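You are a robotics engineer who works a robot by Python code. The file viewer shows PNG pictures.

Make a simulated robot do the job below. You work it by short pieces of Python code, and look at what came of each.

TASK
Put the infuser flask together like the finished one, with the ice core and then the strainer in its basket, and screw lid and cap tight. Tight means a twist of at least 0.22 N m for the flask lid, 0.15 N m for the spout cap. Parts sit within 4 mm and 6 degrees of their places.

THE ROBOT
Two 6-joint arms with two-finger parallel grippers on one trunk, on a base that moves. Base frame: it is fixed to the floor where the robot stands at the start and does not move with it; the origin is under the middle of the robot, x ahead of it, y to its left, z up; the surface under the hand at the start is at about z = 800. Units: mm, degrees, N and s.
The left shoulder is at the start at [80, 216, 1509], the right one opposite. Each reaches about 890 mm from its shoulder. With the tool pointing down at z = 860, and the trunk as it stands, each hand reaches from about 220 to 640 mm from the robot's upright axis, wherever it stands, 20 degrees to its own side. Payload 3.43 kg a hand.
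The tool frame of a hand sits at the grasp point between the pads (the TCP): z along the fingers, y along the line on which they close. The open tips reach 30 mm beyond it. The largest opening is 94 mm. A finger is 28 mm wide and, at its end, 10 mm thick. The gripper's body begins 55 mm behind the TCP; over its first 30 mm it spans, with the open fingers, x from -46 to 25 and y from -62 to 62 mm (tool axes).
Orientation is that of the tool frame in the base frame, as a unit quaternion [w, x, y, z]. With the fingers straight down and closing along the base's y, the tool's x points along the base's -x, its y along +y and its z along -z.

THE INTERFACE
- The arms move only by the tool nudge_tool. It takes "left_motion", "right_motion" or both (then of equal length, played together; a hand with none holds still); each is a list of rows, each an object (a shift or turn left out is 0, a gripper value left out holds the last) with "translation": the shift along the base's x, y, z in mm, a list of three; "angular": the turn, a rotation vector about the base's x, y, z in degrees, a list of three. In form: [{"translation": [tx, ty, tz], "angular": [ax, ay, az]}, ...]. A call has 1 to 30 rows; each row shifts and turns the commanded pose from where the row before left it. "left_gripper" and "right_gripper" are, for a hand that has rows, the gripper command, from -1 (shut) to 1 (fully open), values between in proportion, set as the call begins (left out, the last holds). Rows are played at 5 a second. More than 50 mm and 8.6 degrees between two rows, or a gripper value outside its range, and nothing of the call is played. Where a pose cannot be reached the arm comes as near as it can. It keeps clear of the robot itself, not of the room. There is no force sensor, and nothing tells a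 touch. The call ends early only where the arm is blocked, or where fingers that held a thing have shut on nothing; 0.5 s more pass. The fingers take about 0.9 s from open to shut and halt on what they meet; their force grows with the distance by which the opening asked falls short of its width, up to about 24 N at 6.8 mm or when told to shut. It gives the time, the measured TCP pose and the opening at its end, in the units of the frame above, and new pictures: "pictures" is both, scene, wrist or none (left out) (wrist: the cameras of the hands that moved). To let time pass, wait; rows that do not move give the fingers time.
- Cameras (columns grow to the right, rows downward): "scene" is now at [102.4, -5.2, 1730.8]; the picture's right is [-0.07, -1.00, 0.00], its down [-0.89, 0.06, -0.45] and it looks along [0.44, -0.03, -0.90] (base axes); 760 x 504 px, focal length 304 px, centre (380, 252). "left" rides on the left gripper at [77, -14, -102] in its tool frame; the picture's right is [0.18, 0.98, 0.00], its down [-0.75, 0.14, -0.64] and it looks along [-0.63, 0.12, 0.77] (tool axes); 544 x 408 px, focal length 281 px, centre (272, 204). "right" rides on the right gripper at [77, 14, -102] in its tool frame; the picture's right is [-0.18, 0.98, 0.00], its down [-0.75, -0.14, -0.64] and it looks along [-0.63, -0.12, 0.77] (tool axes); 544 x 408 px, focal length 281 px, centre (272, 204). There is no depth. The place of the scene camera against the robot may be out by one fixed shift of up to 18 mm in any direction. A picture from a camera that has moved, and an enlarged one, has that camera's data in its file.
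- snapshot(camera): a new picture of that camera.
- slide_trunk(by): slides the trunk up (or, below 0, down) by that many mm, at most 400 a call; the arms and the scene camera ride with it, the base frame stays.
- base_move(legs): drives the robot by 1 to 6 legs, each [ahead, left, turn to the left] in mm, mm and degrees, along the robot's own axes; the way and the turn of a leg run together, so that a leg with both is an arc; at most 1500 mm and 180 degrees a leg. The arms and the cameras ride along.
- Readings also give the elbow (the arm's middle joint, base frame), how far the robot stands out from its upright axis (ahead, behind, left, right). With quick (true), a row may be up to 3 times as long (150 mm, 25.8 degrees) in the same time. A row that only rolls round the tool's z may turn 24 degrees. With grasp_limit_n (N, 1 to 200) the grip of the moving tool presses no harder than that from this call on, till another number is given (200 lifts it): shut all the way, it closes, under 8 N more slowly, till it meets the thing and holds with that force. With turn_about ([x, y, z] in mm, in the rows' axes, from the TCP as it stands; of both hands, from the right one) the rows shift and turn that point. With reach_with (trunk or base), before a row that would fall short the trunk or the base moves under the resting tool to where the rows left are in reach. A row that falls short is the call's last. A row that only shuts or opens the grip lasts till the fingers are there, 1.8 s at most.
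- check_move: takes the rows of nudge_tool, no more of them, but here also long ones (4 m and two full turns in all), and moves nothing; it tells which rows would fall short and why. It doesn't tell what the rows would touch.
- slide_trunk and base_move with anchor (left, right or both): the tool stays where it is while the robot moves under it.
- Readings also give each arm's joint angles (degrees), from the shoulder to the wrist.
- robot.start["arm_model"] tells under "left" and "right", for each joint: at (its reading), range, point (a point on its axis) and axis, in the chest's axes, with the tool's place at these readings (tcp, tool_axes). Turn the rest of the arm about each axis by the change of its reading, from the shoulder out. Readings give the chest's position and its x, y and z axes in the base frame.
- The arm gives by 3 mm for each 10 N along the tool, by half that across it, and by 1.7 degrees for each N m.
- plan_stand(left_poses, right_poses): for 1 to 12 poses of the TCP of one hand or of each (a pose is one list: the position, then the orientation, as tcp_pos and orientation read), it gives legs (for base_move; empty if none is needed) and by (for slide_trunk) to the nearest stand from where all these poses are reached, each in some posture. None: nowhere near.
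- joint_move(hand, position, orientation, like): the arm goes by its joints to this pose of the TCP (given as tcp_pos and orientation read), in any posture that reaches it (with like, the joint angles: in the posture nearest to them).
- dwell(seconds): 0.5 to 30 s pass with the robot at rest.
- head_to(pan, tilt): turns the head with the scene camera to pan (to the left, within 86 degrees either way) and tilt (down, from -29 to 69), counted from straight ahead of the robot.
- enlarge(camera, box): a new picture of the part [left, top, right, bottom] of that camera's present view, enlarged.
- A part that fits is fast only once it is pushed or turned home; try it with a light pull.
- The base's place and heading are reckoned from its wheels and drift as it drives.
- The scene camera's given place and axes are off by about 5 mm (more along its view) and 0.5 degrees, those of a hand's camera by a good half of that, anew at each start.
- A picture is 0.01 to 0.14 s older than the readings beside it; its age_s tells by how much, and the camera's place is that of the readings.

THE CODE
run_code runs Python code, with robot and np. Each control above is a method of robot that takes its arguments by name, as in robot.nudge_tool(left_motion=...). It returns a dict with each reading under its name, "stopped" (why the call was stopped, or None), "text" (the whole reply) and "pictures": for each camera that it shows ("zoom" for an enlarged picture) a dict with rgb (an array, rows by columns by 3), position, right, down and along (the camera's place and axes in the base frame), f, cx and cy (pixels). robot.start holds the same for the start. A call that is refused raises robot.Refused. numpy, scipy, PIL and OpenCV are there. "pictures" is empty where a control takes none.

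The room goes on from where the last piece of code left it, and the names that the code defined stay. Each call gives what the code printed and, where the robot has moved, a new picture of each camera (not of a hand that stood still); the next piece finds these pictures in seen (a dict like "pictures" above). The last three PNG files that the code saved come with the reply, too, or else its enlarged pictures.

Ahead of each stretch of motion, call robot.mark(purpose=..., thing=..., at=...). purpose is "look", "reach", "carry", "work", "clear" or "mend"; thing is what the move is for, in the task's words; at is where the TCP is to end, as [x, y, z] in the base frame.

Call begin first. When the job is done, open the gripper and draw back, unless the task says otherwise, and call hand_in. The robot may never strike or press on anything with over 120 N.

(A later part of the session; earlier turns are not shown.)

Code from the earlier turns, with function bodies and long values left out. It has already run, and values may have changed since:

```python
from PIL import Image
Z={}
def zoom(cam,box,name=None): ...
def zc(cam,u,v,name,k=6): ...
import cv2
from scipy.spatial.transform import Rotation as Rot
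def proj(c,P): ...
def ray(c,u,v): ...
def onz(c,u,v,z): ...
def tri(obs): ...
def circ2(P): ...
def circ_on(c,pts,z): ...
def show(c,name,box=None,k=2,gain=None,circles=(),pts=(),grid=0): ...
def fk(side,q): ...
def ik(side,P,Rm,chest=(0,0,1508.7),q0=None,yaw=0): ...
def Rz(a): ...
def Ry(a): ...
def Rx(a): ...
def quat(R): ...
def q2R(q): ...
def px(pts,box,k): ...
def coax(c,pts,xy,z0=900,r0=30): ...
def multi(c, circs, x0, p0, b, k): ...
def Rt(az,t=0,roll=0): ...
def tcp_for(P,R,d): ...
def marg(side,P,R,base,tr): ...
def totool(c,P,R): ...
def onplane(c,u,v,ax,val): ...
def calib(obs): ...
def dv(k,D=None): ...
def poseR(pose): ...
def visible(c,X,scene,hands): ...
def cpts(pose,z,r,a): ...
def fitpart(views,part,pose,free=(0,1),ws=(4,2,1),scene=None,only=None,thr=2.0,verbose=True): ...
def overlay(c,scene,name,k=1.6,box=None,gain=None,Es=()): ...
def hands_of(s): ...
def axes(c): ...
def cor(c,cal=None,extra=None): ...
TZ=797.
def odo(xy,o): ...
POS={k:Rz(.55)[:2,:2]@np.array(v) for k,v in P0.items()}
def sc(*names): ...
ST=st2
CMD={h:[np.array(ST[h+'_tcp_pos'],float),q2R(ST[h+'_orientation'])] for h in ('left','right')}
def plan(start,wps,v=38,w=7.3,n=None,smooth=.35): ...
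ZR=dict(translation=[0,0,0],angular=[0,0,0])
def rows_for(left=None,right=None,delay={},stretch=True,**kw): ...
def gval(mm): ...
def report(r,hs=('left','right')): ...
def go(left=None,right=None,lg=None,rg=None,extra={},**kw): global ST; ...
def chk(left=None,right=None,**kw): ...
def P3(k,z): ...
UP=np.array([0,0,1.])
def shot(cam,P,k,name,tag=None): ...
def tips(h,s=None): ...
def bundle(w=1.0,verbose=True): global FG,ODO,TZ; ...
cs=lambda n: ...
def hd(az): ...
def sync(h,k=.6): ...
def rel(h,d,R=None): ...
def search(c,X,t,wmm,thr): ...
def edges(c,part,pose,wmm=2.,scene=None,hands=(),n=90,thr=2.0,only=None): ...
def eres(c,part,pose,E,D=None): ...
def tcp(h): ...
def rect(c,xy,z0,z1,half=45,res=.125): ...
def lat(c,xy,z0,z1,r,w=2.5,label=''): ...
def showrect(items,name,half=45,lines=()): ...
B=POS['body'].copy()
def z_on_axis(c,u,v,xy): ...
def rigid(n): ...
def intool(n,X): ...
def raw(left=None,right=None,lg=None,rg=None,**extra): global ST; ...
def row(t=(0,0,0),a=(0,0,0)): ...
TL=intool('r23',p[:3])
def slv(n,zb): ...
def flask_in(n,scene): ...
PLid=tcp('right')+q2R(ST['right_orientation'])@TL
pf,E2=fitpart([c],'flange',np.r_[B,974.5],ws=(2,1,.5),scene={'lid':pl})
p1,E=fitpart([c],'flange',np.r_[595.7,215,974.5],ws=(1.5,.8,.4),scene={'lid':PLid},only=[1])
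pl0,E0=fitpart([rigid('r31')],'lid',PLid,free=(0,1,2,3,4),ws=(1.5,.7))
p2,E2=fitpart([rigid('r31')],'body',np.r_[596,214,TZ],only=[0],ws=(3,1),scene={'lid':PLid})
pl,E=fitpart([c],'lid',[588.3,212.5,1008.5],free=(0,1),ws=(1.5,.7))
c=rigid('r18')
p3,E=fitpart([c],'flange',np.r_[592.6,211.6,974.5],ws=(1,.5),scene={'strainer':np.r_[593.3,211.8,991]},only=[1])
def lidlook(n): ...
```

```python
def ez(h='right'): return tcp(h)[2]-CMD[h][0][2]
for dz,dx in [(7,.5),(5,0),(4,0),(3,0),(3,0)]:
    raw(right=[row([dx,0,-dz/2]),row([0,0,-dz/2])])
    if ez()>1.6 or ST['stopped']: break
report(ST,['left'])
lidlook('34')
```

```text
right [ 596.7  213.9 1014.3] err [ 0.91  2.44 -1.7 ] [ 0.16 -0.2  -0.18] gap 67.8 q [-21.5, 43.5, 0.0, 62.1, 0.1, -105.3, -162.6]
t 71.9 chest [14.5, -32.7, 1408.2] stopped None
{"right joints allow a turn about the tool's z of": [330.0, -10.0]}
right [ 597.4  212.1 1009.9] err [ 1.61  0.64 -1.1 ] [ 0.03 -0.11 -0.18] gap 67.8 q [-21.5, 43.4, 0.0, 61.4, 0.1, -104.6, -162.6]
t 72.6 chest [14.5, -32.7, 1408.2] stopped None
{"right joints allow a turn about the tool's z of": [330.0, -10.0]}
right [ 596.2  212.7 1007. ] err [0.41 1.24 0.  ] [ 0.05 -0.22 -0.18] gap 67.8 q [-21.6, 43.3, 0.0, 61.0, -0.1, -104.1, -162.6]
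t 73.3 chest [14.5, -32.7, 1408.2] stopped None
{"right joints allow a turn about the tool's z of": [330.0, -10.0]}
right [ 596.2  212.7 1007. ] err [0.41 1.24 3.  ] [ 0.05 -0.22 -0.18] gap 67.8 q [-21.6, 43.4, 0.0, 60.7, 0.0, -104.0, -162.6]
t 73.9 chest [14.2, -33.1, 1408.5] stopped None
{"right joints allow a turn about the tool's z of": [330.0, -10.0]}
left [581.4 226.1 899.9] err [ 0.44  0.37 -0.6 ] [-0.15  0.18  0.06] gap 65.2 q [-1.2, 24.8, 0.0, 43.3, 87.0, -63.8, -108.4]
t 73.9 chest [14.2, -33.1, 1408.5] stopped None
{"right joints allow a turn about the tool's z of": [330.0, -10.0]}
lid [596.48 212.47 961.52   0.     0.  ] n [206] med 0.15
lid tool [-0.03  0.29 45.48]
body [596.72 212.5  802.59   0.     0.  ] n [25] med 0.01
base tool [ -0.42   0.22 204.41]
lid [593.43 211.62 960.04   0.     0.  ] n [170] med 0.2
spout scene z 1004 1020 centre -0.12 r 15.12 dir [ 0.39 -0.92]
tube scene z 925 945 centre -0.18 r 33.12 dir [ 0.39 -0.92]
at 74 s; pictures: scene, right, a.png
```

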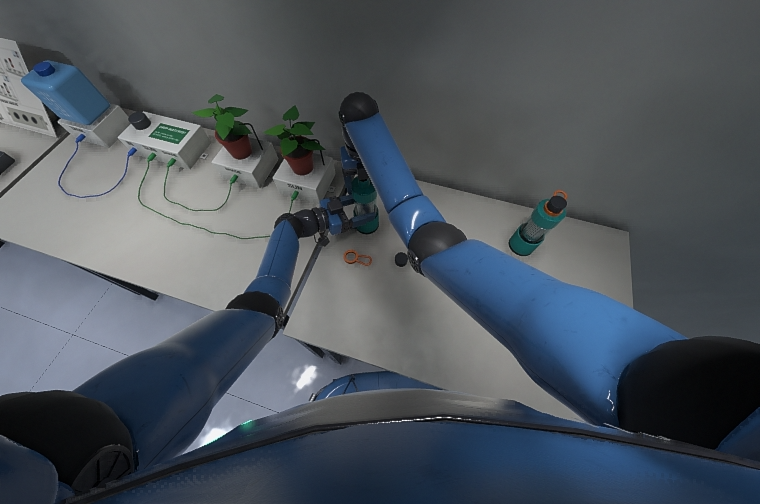

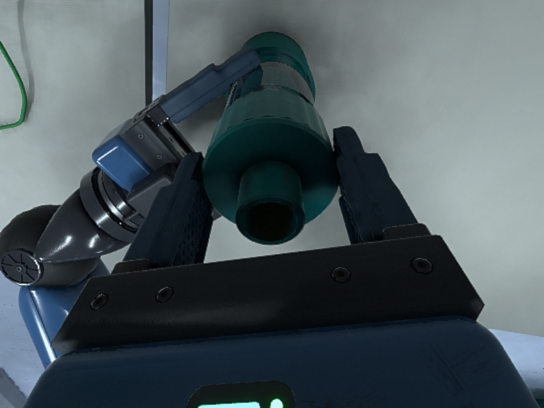

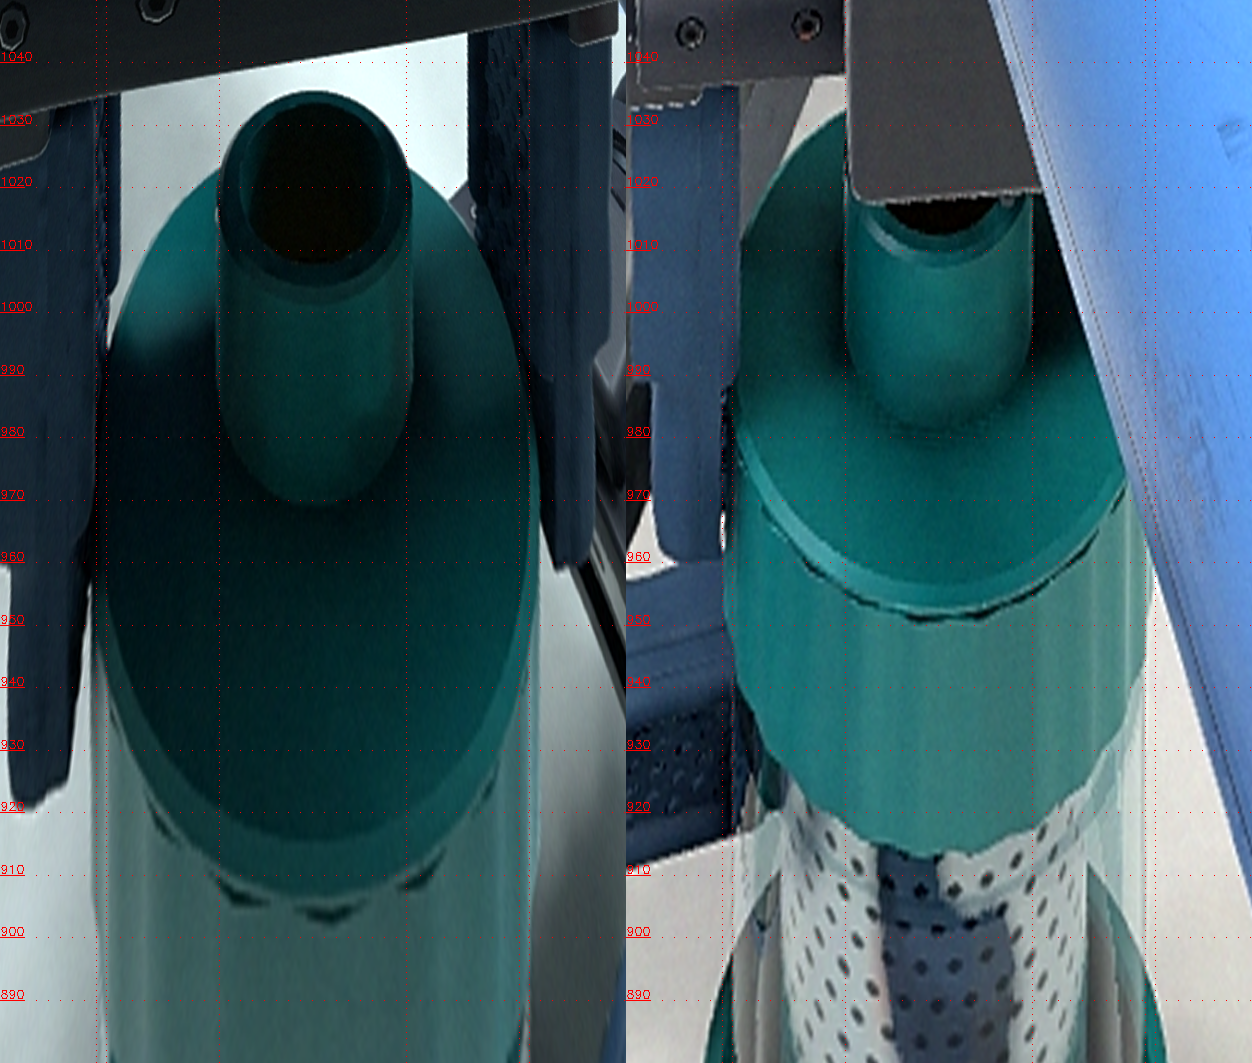

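```python
def azim(h='right',R=None):
    R=q2R(ST[h+'_orientation']) if R is None else R
    return np.degrees(np.arctan2(R[1,1],R[0,1]))-90
def yawerr(h='right'): return np.degrees(Rot.from_matrix(q2R(ST[h+'_orientation'])@CMD[h][1].T).as_rotvec()[2])
def turn(deg,dz=0,step=15,**kw):
    rows=[]
    if dz: rows.append(row([0,0,-dz],[0,0,-min(8,deg)]));deg-=min(8,deg)
    n=int(np.ceil(deg/step));rows+=[row(a=[0,0,-deg/n]) for _ in range(n)]
    r=raw(right=rows,**kw);print('   yaw err R %.2f L %.2f  z %.1f ez %.1f'%(yawerr(),yawerr('left'),tcp('right')[2],ez()));return r
def screwlook(n):
    shot('right',tcp('right')-UP*15,1.6,'r'+n);shot('left',np.r_[B,905],2.5,'l'+n);c=shot('scene',np.r_[B,965],6,'s'+n)
    return c
def pair(n1,n2,name,k=1.2):
    ims=[]
    for n in (n1,n2):
        show(Z[n],name,k=k);ims.append(np.array(Image.open(name+'.png')))
    Image.fromarray(np.concatenate(ims,1)).save(name+'.png')
screwlook('35')
robot.mark(purpose='work',thing='flask lid (screw tight)',at=[596,212.5,1001.5])
turn(120,dz=.3,grasp_limit_n=14)
c=screwlook('36');pair('r35','r36','a');pair('l35','l36','b');showrect([(cs('s35'),B,880,1010),(c,B,880,1010)],'c',half=50)
```

```text
right [ 595.2  211.5 1006.7] err [-0.59  0.04  3.  ] [-0.32  0.01  0.25] gap 68.2 q [-21.6, 43.3, 0.0, 60.7, -0.3, -104.2, -43.0]
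t 76.1 chest [14.5, -33.2, 1408.4] stopped None
{"right joints allow a turn about the tool's z of": [210.0, -130.0]}
   yaw err R 0.25 L 0.22  z 1006.7 ez 3.0
at 76 s; pictures: scene, right, a.png, b.png, c.png
```

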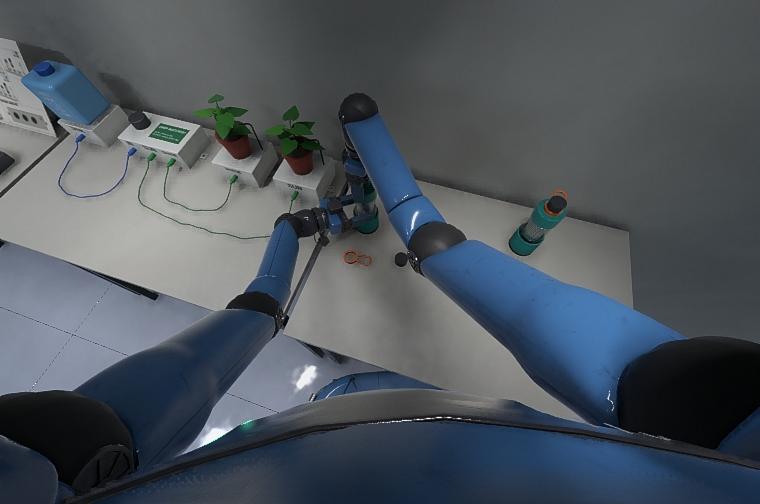

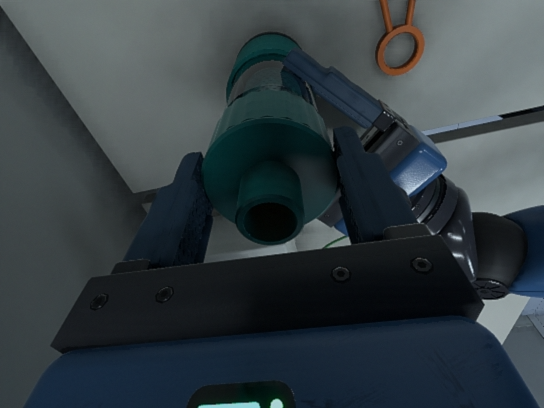

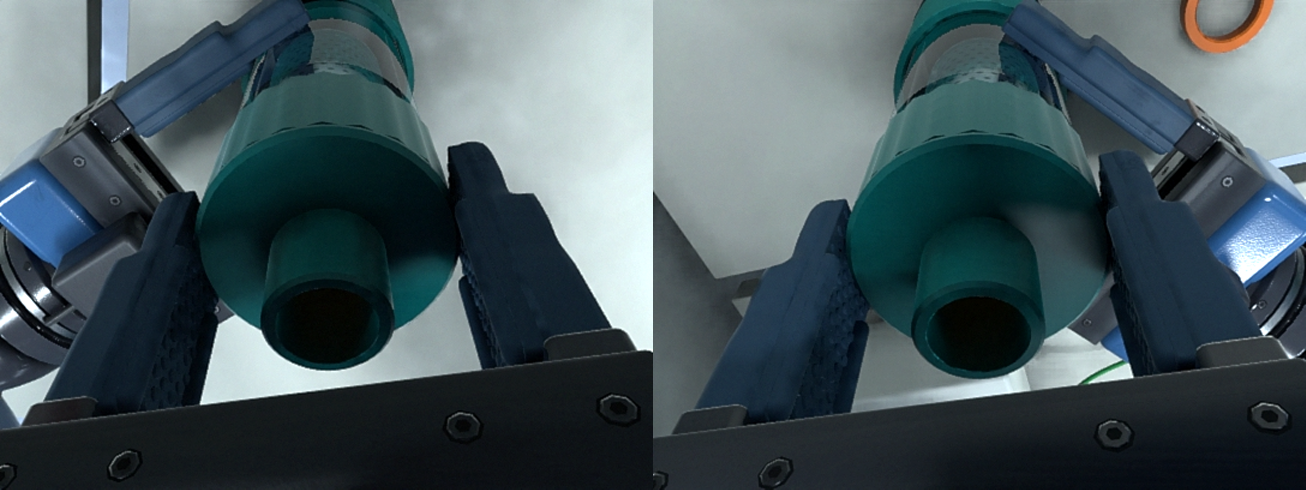

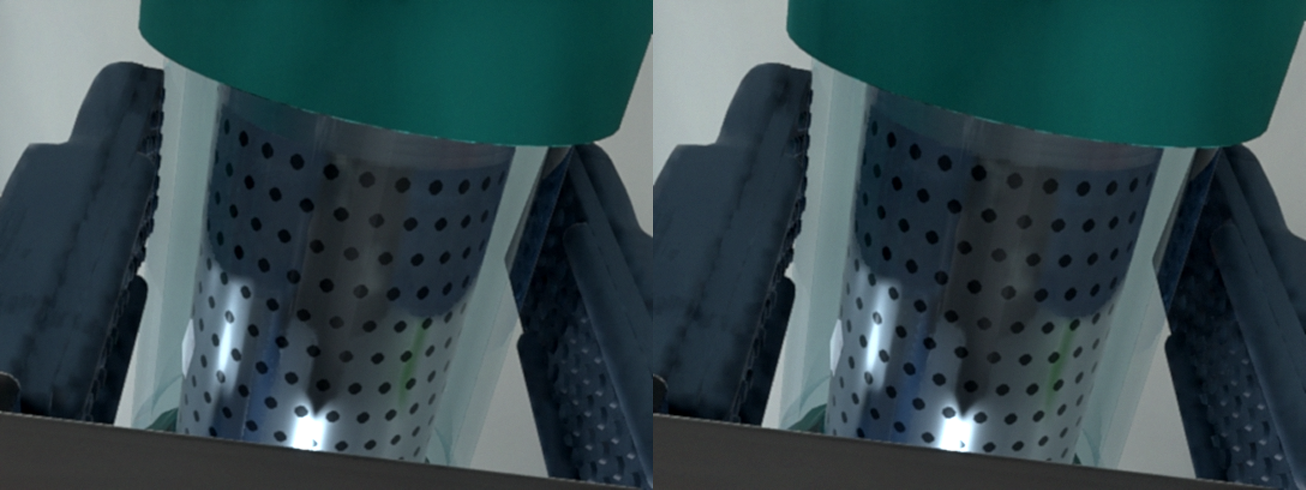

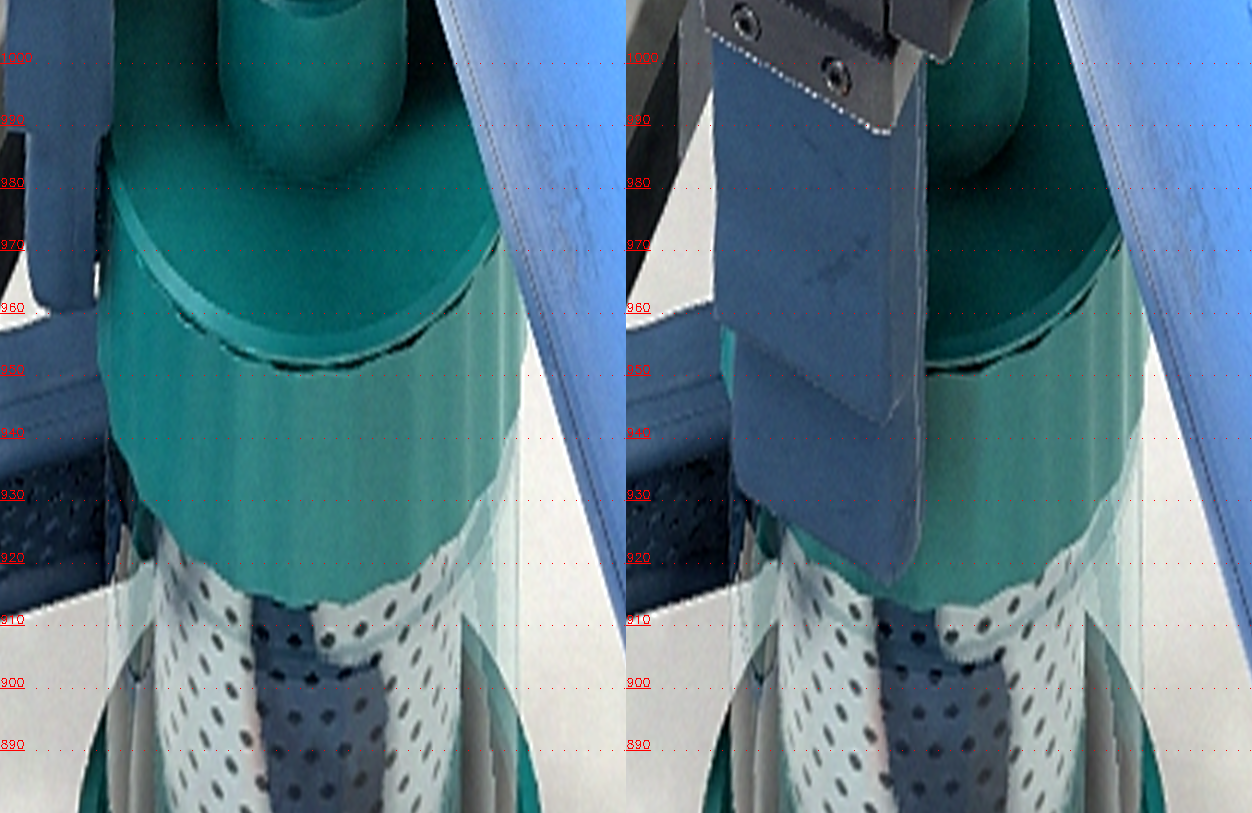

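```python
for deg,dz in [(110,.7),(50,.5),(45,.4)]:
    turn(deg,dz=dz)
    if yawerr()>.85 or ST['stopped']: break
c=screwlook('37');pair('r36','r37','a');pair('l36','l37','b');showrect([(cs('s35'),B,880,1010),(c,B,880,1010)],'c',half=50)
```

```text
right [ 594.2  212.5 1004.4] err [-1.59  1.04  1.4 ] [-0.16  0.38  0.4 ] gap 68.2 q [-21.6, 43.4, 0.0, 60.3, 0.2, -104.1, 66.8]
t 78.0 chest [14.4, -32.8, 1408.4] stopped None
{"right joints allow a turn about the tool's z of": [100.0, -240.0]}
   yaw err R 0.40 L 0.22  z 1004.4 ez 1.4
right [ 595.4  212.5 1005.1] err [-0.39  1.04  2.6 ] [0.18 0.44 0.25] gap 68.1 q [-21.5, 43.4, 0.0, 60.1, 0.5, -103.7, 117.0]
t 79.1 chest [14.4, -32.8, 1408.4] stopped None
{"right joints allow a turn about the tool's z of": [50.0, -290.0]}
   yaw err R 0.25 L 0.22  z 1005.1 ez 2.6
right [ 596.1  213.1 1002.9] err [0.31 1.64 0.8 ] [0.39 0.24 0.36] gap 68.1 q [-21.5, 43.2, 0.0, 60.5, 0.3, -103.6, 161.9]
t 80.2 chest [14.7, -32.7, 1408.4] stopped None
{"right joints allow a turn about the tool's z of": [10.0, -330.0]}
   yaw err R 0.36 L 0.10  z 1002.9 ez 0.8
at 80 s; pictures: scene, right, a.png, b.png, c.png
```

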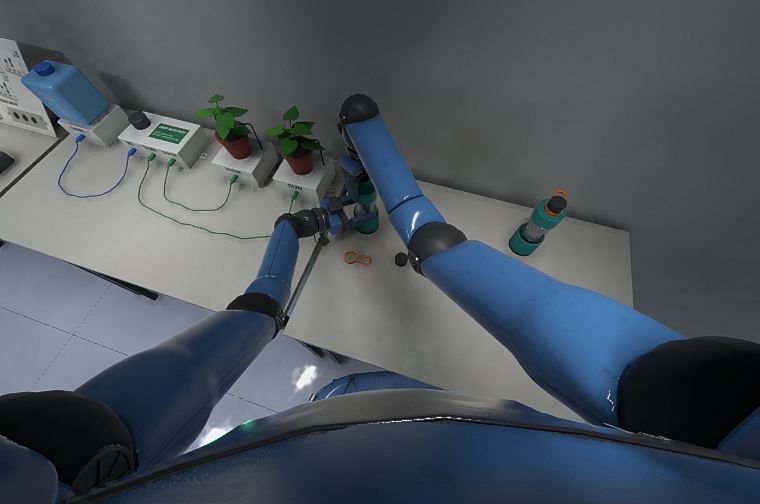

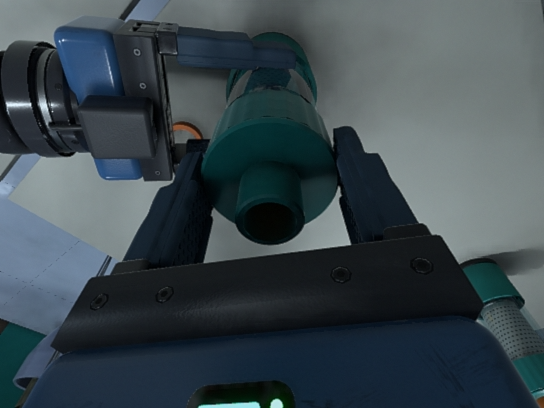

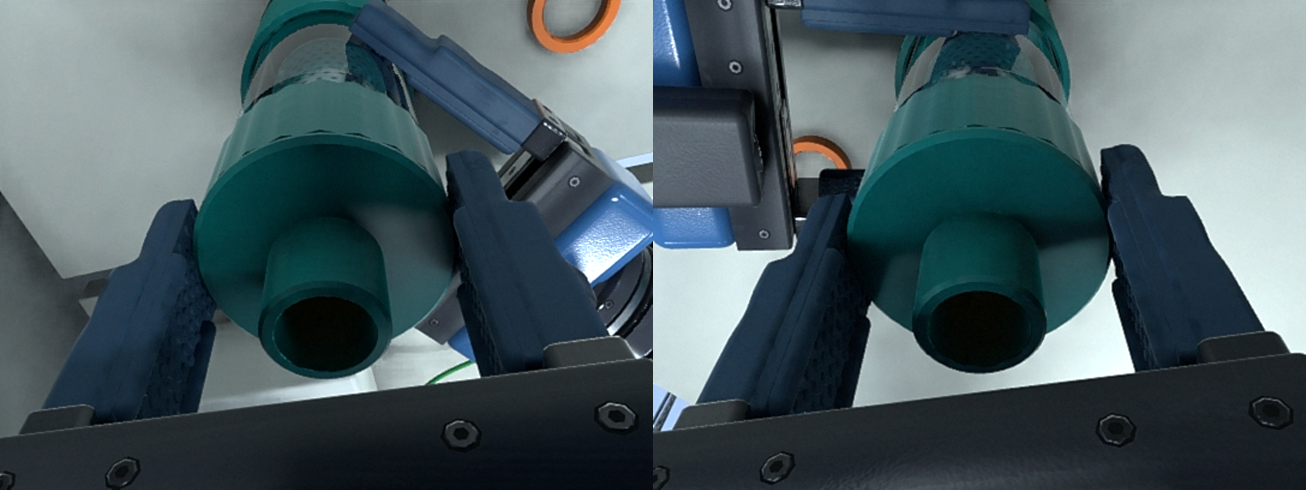

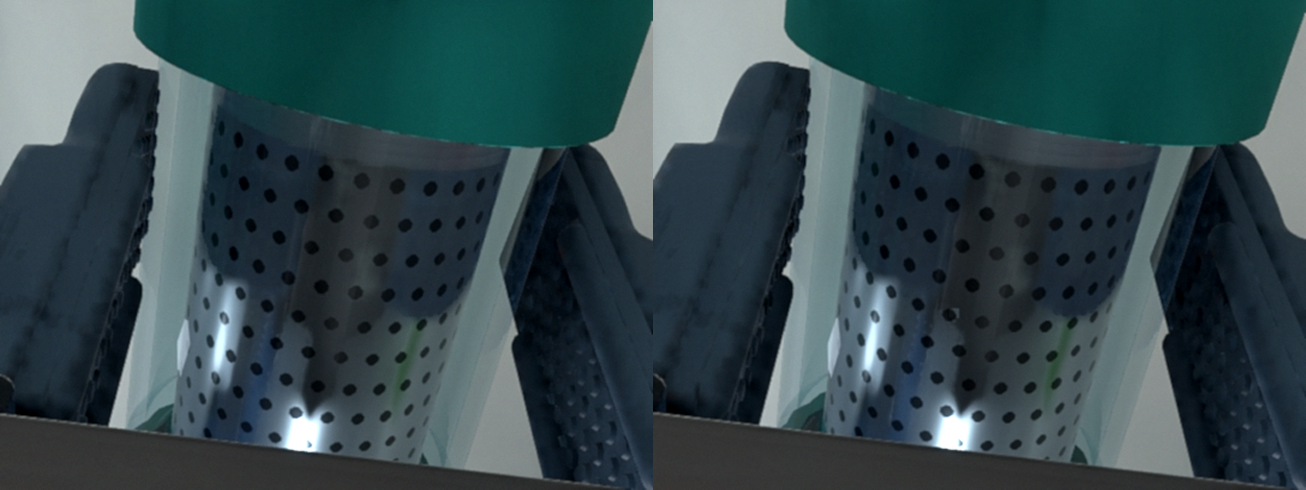

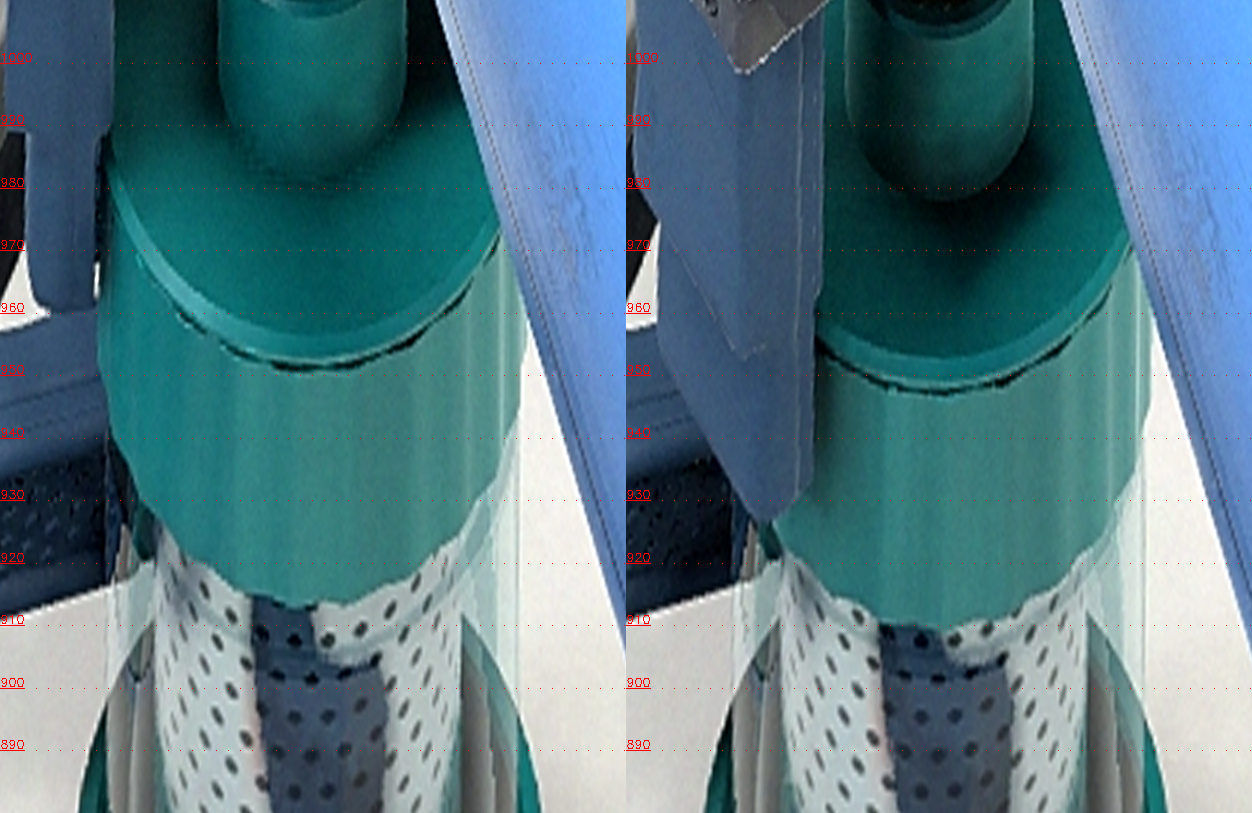

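```python
raw(right=[ZR,row([-.3,.6,.8])]+[row(a=[0,0,a]) for a in [15]+[23.5]*10+[10]],rg=80)
shot('right',tcp('right')-UP*15,1.6,'r38');p,_=fitpart([rigid('r38')],'lid',tcp('right')-UP*45.5,free=(0,1,2),ws=(2.5,1.2,.7));t=intool('r38',p);print('lid in tool',t)
if np.linalg.norm(t[:2])<3:
    d=CMD['right'][1]@[t[0],t[1]-.3,0]
    raw(right=[row(d*.7)]+[ZR]*3,rg=0)
    screwlook('39')
    for deg,dz in [(70,1.2),(25,.4),(20,.3),(20,.2),(20,.2),(20,.2)]:
        turn(deg,dz=dz,step=12)
        if yawerr()>.8 or ST['stopped']: break
    c=screwlook('40');pair('r39','r40','a');pair('l39','l40','b');showrect([(cs('s35'),B,880,1010),(c,B,880,1010)],'c',half=50)
```

```text
right [ 594.2  213.8 1001.3] err [-1.29  1.74 -1.6 ] [ 0.25 -0.33 -0.17] gap 80.0 q [-21.7, 42.8, 0.0, 61.0, 0.0, -103.5, -97.5]
t 84.6 chest [13.9, -32.5, 1408.6] stopped None
{"right joints allow a turn about the tool's z of": [270.0, -70.0]}
lid [595.48 211.82 957.56   0.     0.  ] n [242] med 0.15
lid in tool [ 2.15  1.07 43.74]
right [ 597.3  211.9 1002.6] err [ 0.96  1.19 -0.3 ] [ 0.25 -0.33 -0.17] gap 68.6 q [-21.5, 42.8, 0.0, 61.0, 0.0, -103.6, -97.7]
t 85.6 chest [13.8, -32.6, 1408.6] stopped None
{"right joints allow a turn about the tool's z of": [270.0, -70.0]}
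right [ 595.1  210.7 1001.8] err [-1.24 -0.01  0.1 ] [-0.23  0.12  0.34] gap 68.1 q [-21.6, 43.1, 0.0, 60.3, -0.2, -103.7, -28.1]
t 87.4 chest [13.5, -32.7, 1408.6] stopped None
{"right joints allow a turn about the tool's z of": [200.0, -140.0]}
   yaw err R 0.34 L 0.16  z 1001.8 ez 0.1
right [ 594.6  211.1 1001.5] err [-1.74  0.39  0.2 ] [-0.24  0.27  0.03] gap 68.1 q [-21.6, 43.2, 0.0, 60.1, -0.1, -103.7, -2.8]
t 88.3 chest [13.4, -32.7, 1408.6] stopped None
{"right joints allow a turn about the tool's z of": [170.0, -170.0]}
   yaw err R 0.03 L -0.01  z 1001.5 ez 0.2
right [ 594.5  212.1 1002. ] err [-1.84  1.39  1.  ] [-0.28  0.17  0.18] gap 68.1 q [-21.6, 43.1, 0.0, 60.3, -0.1, -103.7, 17.1]
t 89.0 chest [13.1, -33.1, 1408.7] stopped None
{"right joints allow a turn about the tool's z of": [150.0, -190.0]}
   yaw err R 0.18 L 0.16  z 1002.0 ez 1.0
right [ 594.6  212.3 1001.9] err [-1.74  1.59  1.1 ] [-0.13  0.22  0.11] gap 68.1 q [-21.6, 43.1, 0.0, 60.2, 0.1, -103.6, 37.1]
t 89.8 chest [13.2, -33.0, 1408.7] stopped None
{"right joints allow a turn about the tool's z of": [130.0, -210.0]}
   yaw err R 0.11 L 0.13  z 1001.9 ez 1.1
right [ 594.9  211.9 1000.8] err [-1.44  1.19  0.2 ] [-0.06  0.47  0.37] gap 68.1 q [-21.6, 43.2, 0.0, 60.0, 0.2, -103.6, 56.9]
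t 90.6 chest [13.2, -33.0, 1408.7] stopped None
{"right joints allow a turn about the tool's z of": [110.0, -230.0]}
   yaw err R 0.37 L 0.22  z 1000.8 ez 0.2
right [ 595.   212.4 1000.6] err [-1.34  1.69  0.2 ] [-0.09  0.5   0.12] gap 68.1 q [-21.6, 43.3, 0.0, 59.8, 0.3, -103.5, 77.1]
t 91.4 chest [13.2, -32.9, 1408.7] stopped None
{"right joints allow a turn about the tool's z of": [90.0, -250.0]}
   yaw err R 0.12 L 0.05  z 1000.6 ez 0.2
at 91 s; pictures: scene, right, a.png, b.png, c.png
```

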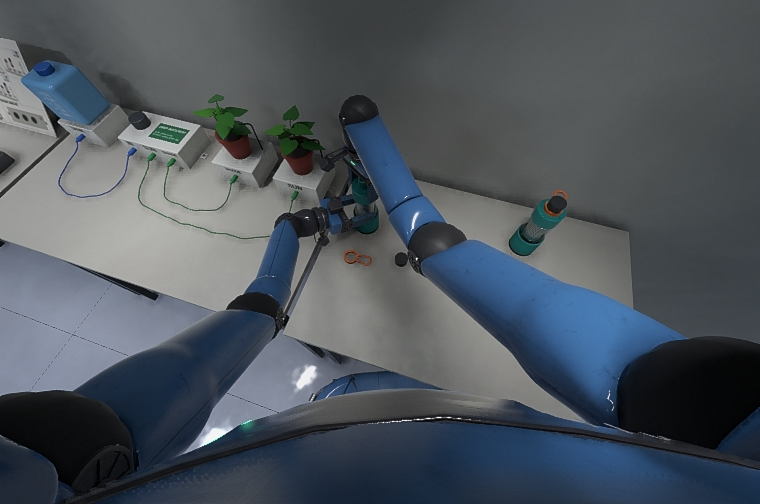

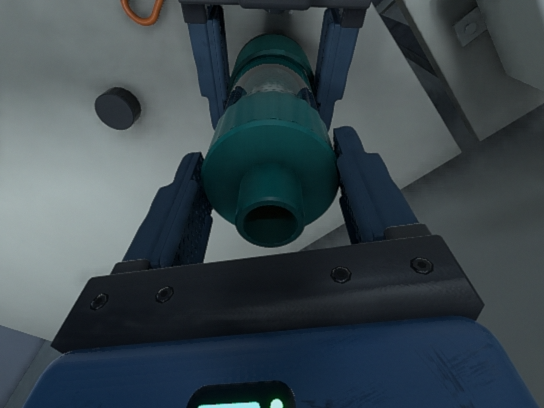

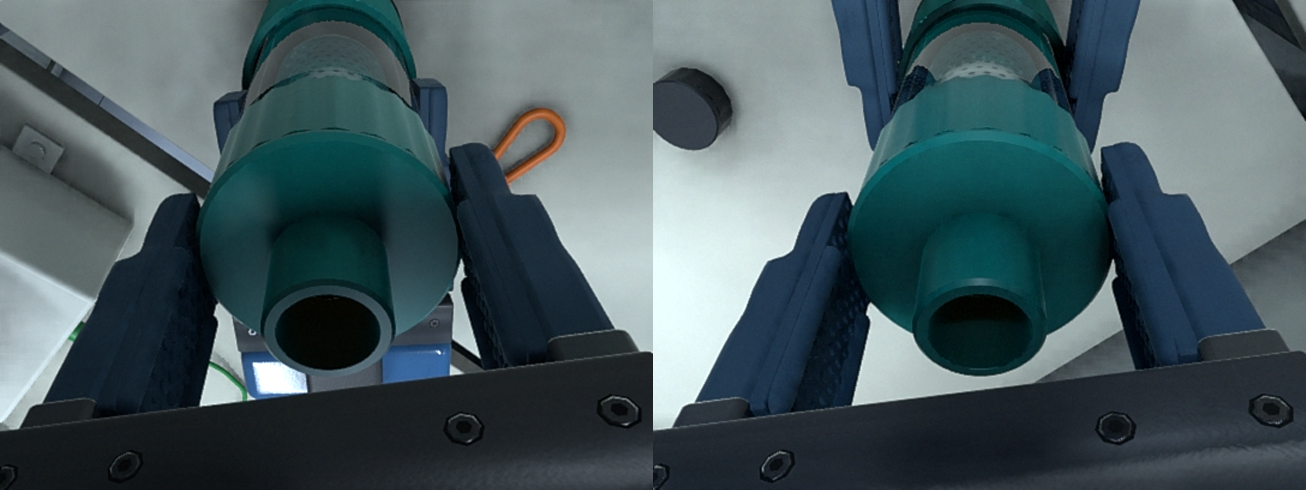

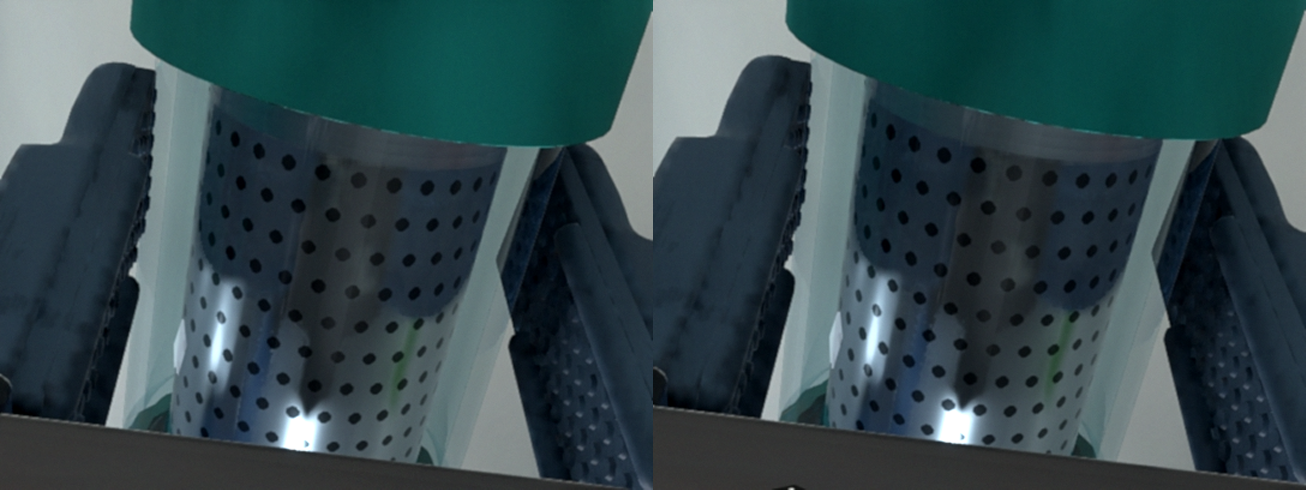

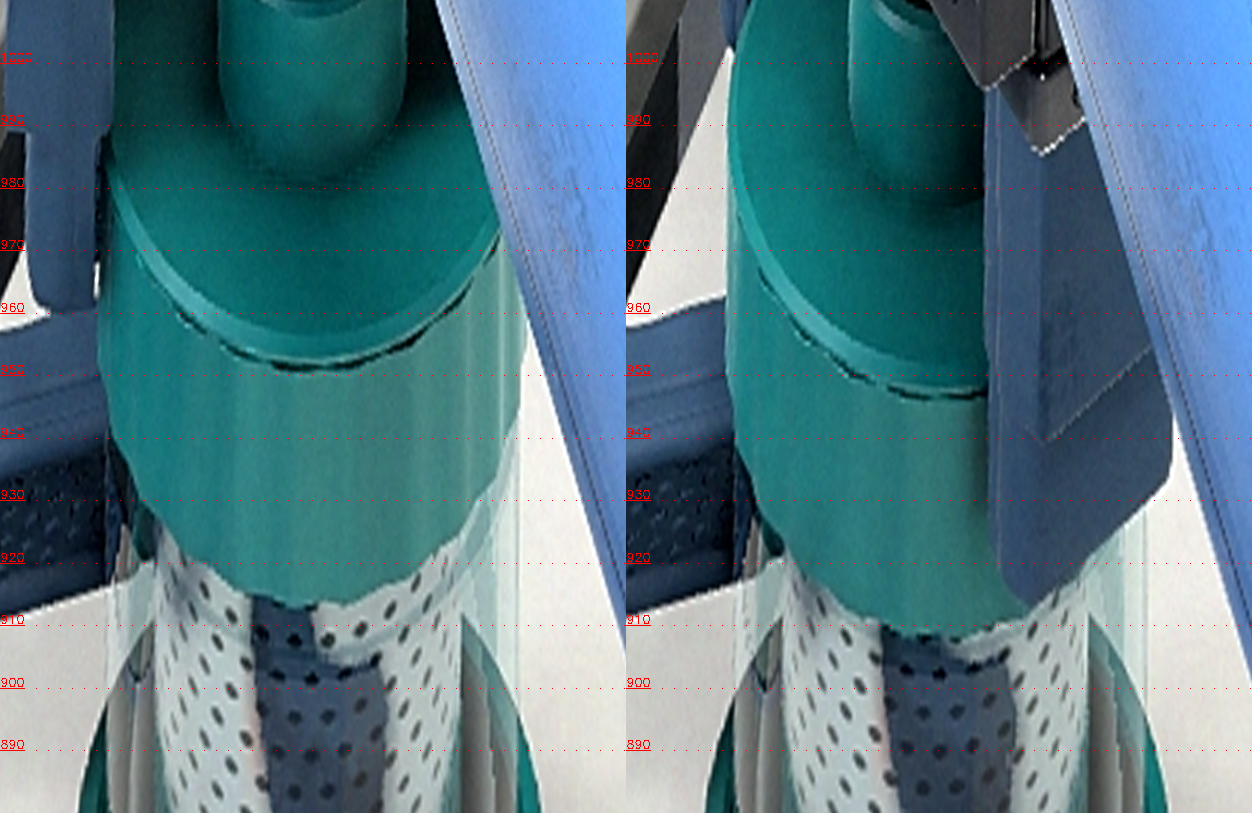

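```python
def unwrap(n,part='lid',r=34.4,zr=(-3,41),off=45,span=65):
    c=rigid(n);P,R,g=Z[n]['hands'][1]
    p,_=fitpart([c],part,P-UP*off,free=(0,1,2),ws=(2,1,.6),verbose=False);t=R.T@(p[:3]-P)
    a=np.radians(np.arange(-span,span,.125));zs=np.arange(zr[1],zr[0],-.3)
    X=np.stack(np.broadcast_arrays(t[0]+r*np.cos(a)[None],t[1]+r*np.sin(a)[None],t[2]-zs[:,None]),-1)
    q=proj(c,X.reshape(-1,3)@R.T+P).reshape(len(zs),-1,2).astype(np.float32)-.5
    im=cv2.remap(c['rgb'].astype(np.float32),q[...,0],q[...,1],cv2.INTER_CUBIC);lo,hi=np.percentile(im,[1,99]);im=np.clip((im-lo)/(hi-lo)*255,0,255).astype(np.uint8).copy()
    im[::5,::120]=(255,0,0);cv2.putText(im,n,(3,14),0,.5,(255,255,0));print(n,t);return im
Image.fromarray(np.concatenate([unwrap(n) for n in ('r35','r36','r37','r38','r39','r40')],0)).save('a.png')
for n in ('s35','s36','s37','s39','s40'):
    fitpart([cs(n)],'lid',np.r_[593.3,211.5,{'s35':960,'s36':959.3,'s37':956.5,'s39':956.5,'s40':955.4}[n]],free=(1,2),ws=(1,.6),only=[0,1])
fitpart([cs('s2_fin')],'lid',np.r_[POS['fin'],955],free=(2,),ws=(2,1,.6),only=[0,1])
```

```text
r35 [-0.1   0.29 45.59]
r36 [-0.13  0.29 45.42]
r37 [ 0.1   0.36 45.46]
r38 [ 2.15  1.08 43.74]
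r39 [-0.34  0.55 44.43]
r40 [-0.39  0.57 44.12]
lid [593.3  211.51 960.03   0.     0.  ] n [79] med 0.21
lid [593.3  212.58 958.75   0.     0.  ] n [38] med 0.23
lid [593.3  211.8  956.02   0.     0.  ] n [57] med 0.19
lid [593.3  211.79 955.97   0.     0.  ] n [62] med 0.22
lid [593.3  210.95 955.88   0.     0.  ] n [60] med 0.21
lid [ 670.38 -263.43  954.79    0.      0.  ] n [117] med 0.11
at 91 s; pictures: a.png
```

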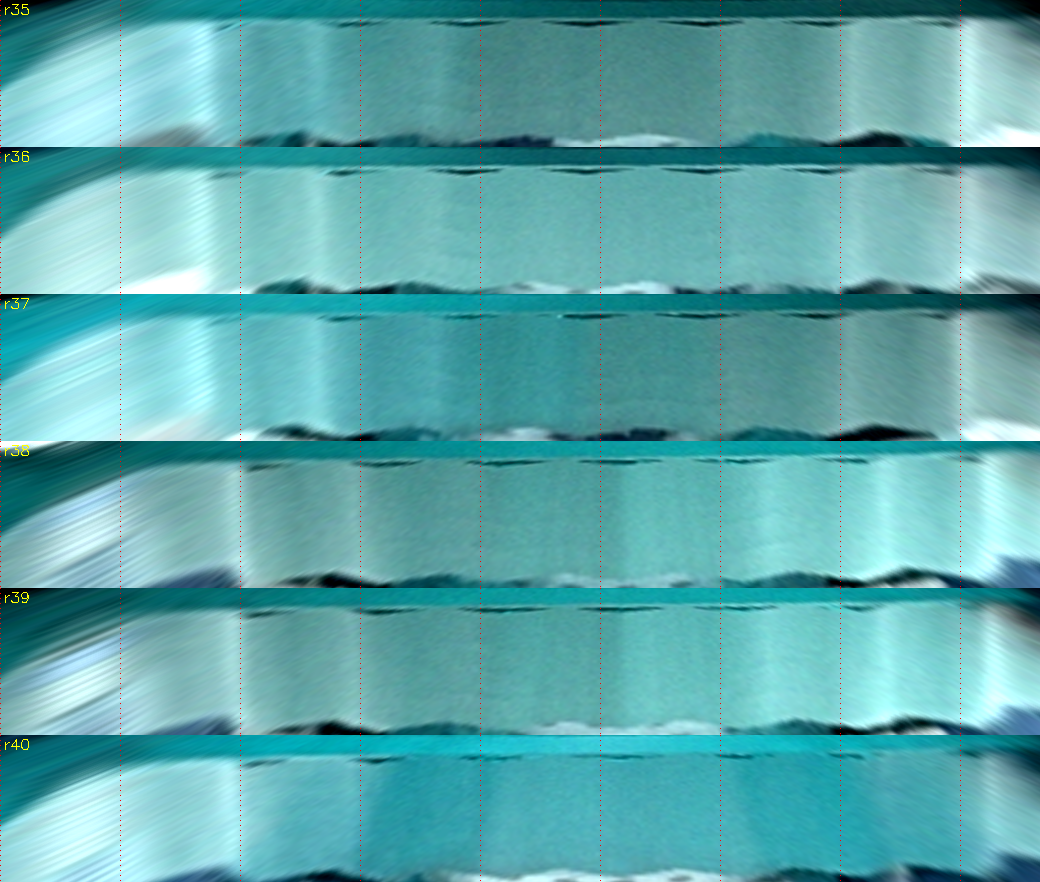

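```python
names=['r40']
for i,deg in enumerate([22,22,22,20]):
    turn(deg,dz=.25,step=14);n='41%d'%i;screwlook(n);names.append('r'+n)
    if yawerr()>.75 or ST['stopped']: break
Image.fromarray(np.concatenate([unwrap(m) for m in names],0)).save('a.png');pair('l40','l'+n,'b');showrect([(cs('s35'),B,880,1010),(cs('s'+n),B,880,1010)],'c',half=50)
```

```text
right [ 594.8  213.3 1001.9] err [-1.54  2.59  1.75] [0.22 0.66 0.49] gap 68.1 q [-21.5, 43.3, 0.0, 59.8, 0.5, -103.3, 98.8]
t 92.1 chest [13.3, -32.8, 1408.7] stopped None
{"right joints allow a turn about the tool's z of": [70.0, -270.0]}
   yaw err R 0.49 L 0.11  z 1001.9 ez 1.8
right [ 594.9  213.  1001.5] err [-1.44  2.29  1.6 ] [0.03 0.41 1.13] gap 68.5 q [-21.5, 43.2, 0.0, 59.9, 0.4, -103.3, 120.2]
t 93.1 chest [13.7, -31.7, 1408.9] stopped None
{"right joints allow a turn about the tool's z of": [50.0, -290.0]}
   yaw err R 1.13 L -0.49  z 1001.5 ez 1.6
r40 [-0.39  0.57 44.12]
r410 [-0.5   0.55 44.11]
r411 [ 0.6   0.35 44.41]
at 93 s; pictures: scene, right, a.png, b.png, c.png
```

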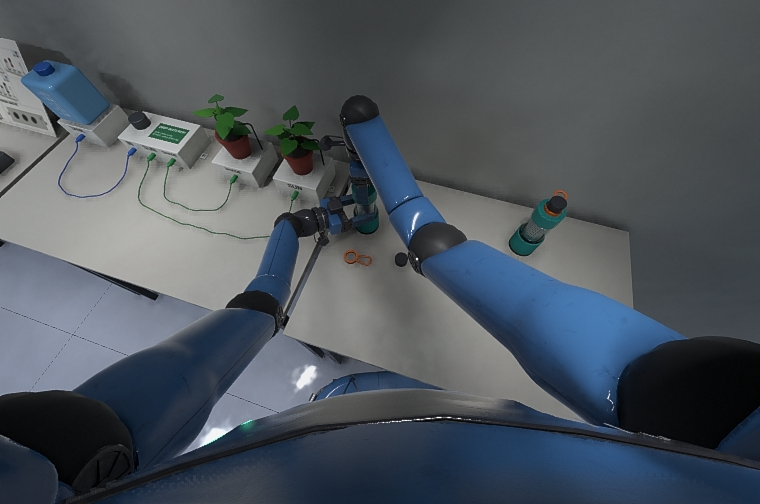

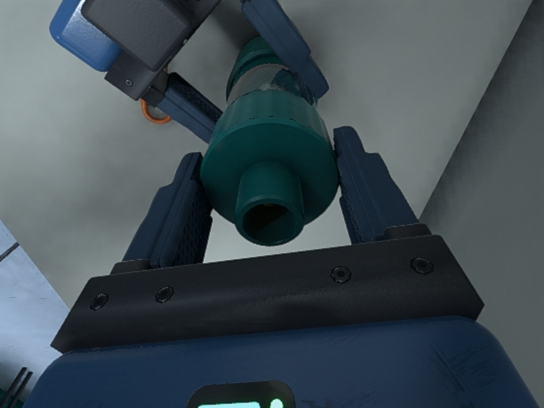

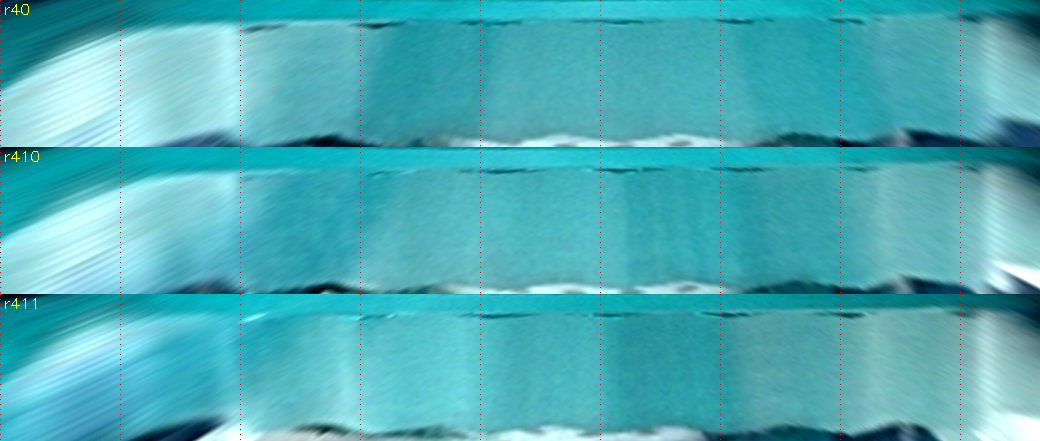

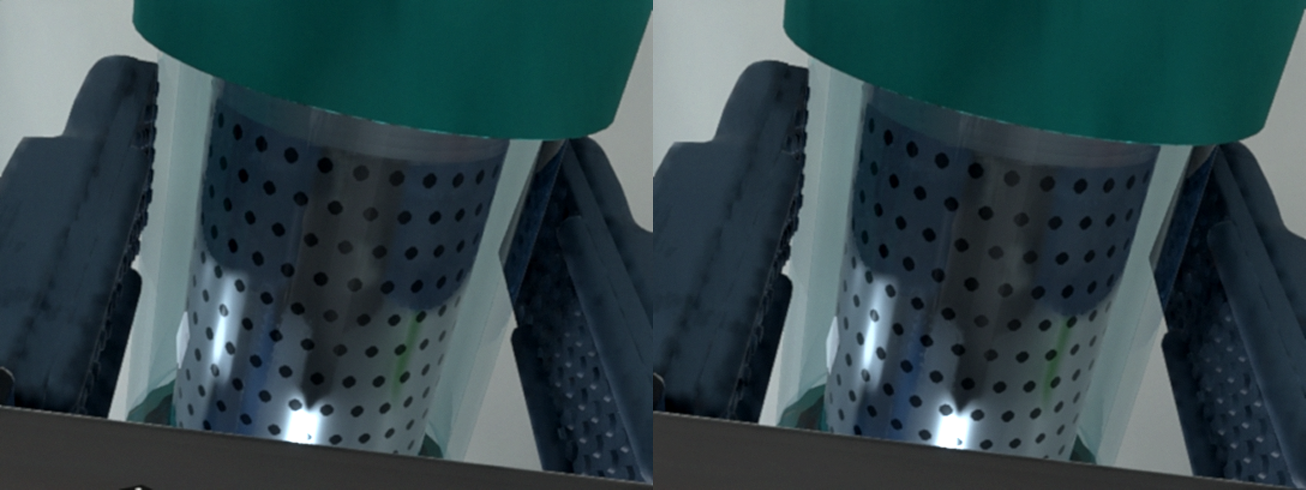

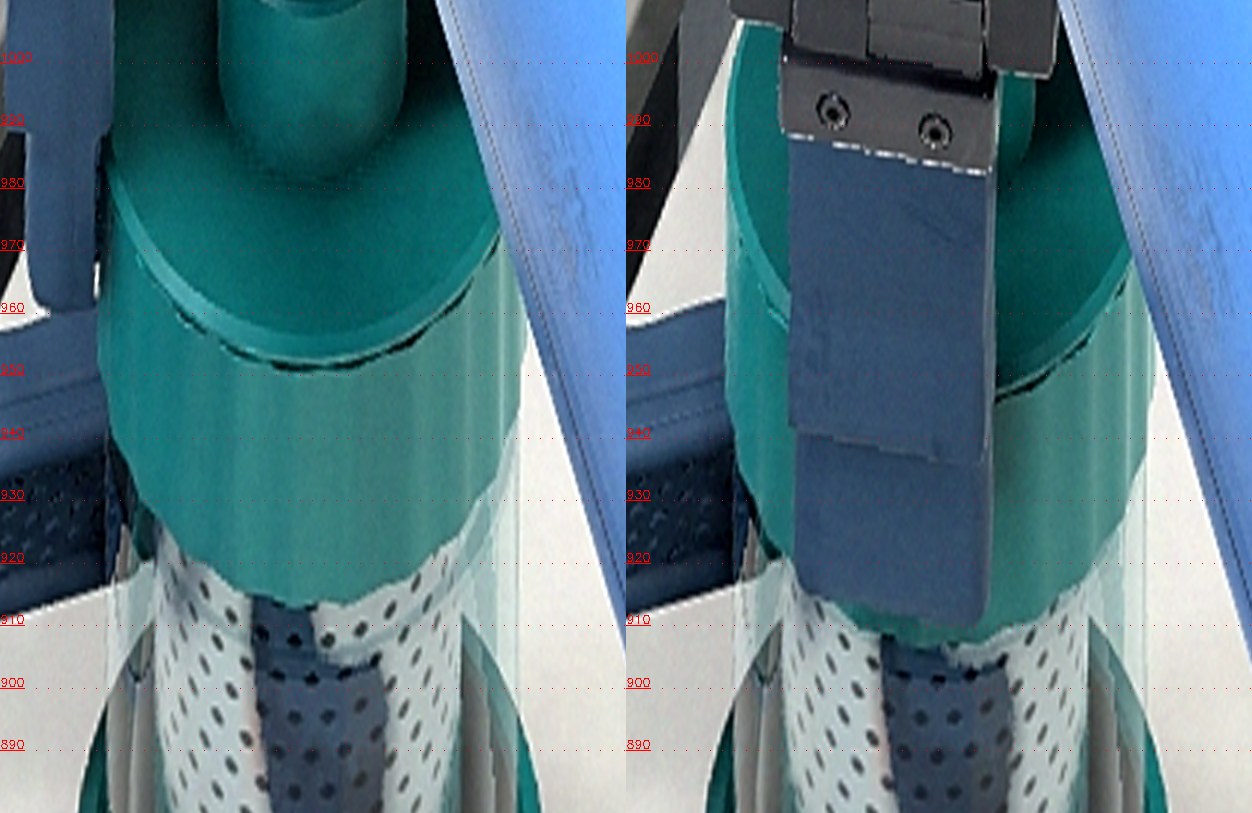

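```python
turn(6);screwlook('42')
Image.fromarray(np.concatenate([unwrap(m) for m in ('r410','r411','r42')],0)).save('a.png');pair('l411','l42','b')
c=shot('scene',[480,140,810],6,'s42b');pLp,_=fitpart([c],'loop',P3('loop',0));pCp,_=fitpart([c],'cap',P3('cap',0));overlay(c,{'loop':pLp,'cap':pCp},'c')
```

```text
right [ 595.8  210.8 1000. ] err [-0.54  0.09  0.1 ] [0.13 0.5  0.7 ] gap 68.6 q [-21.4, 43.1, 0.0, 60.0, 0.5, -103.4, 126.5]
t 93.7 chest [13.2, -32.0, 1408.9] stopped None
{"right joints allow a turn about the tool's z of": [40.0, -300.0]}
   yaw err R 0.70 L -0.73  z 1000.0 ez 0.1
r410 [-0.5   0.55 44.11]
r411 [ 0.6   0.35 44.41]
r42 [ 2.63  0.42 44.22]
loop [466.55 218.   802.59   0.     0.  ] n [214] med 0.12
cap [503.02  71.55 802.59   0.     0.  ] n [100] med 0.11
at 94 s; pictures: scene, right, a.png, b.png, c.png
```

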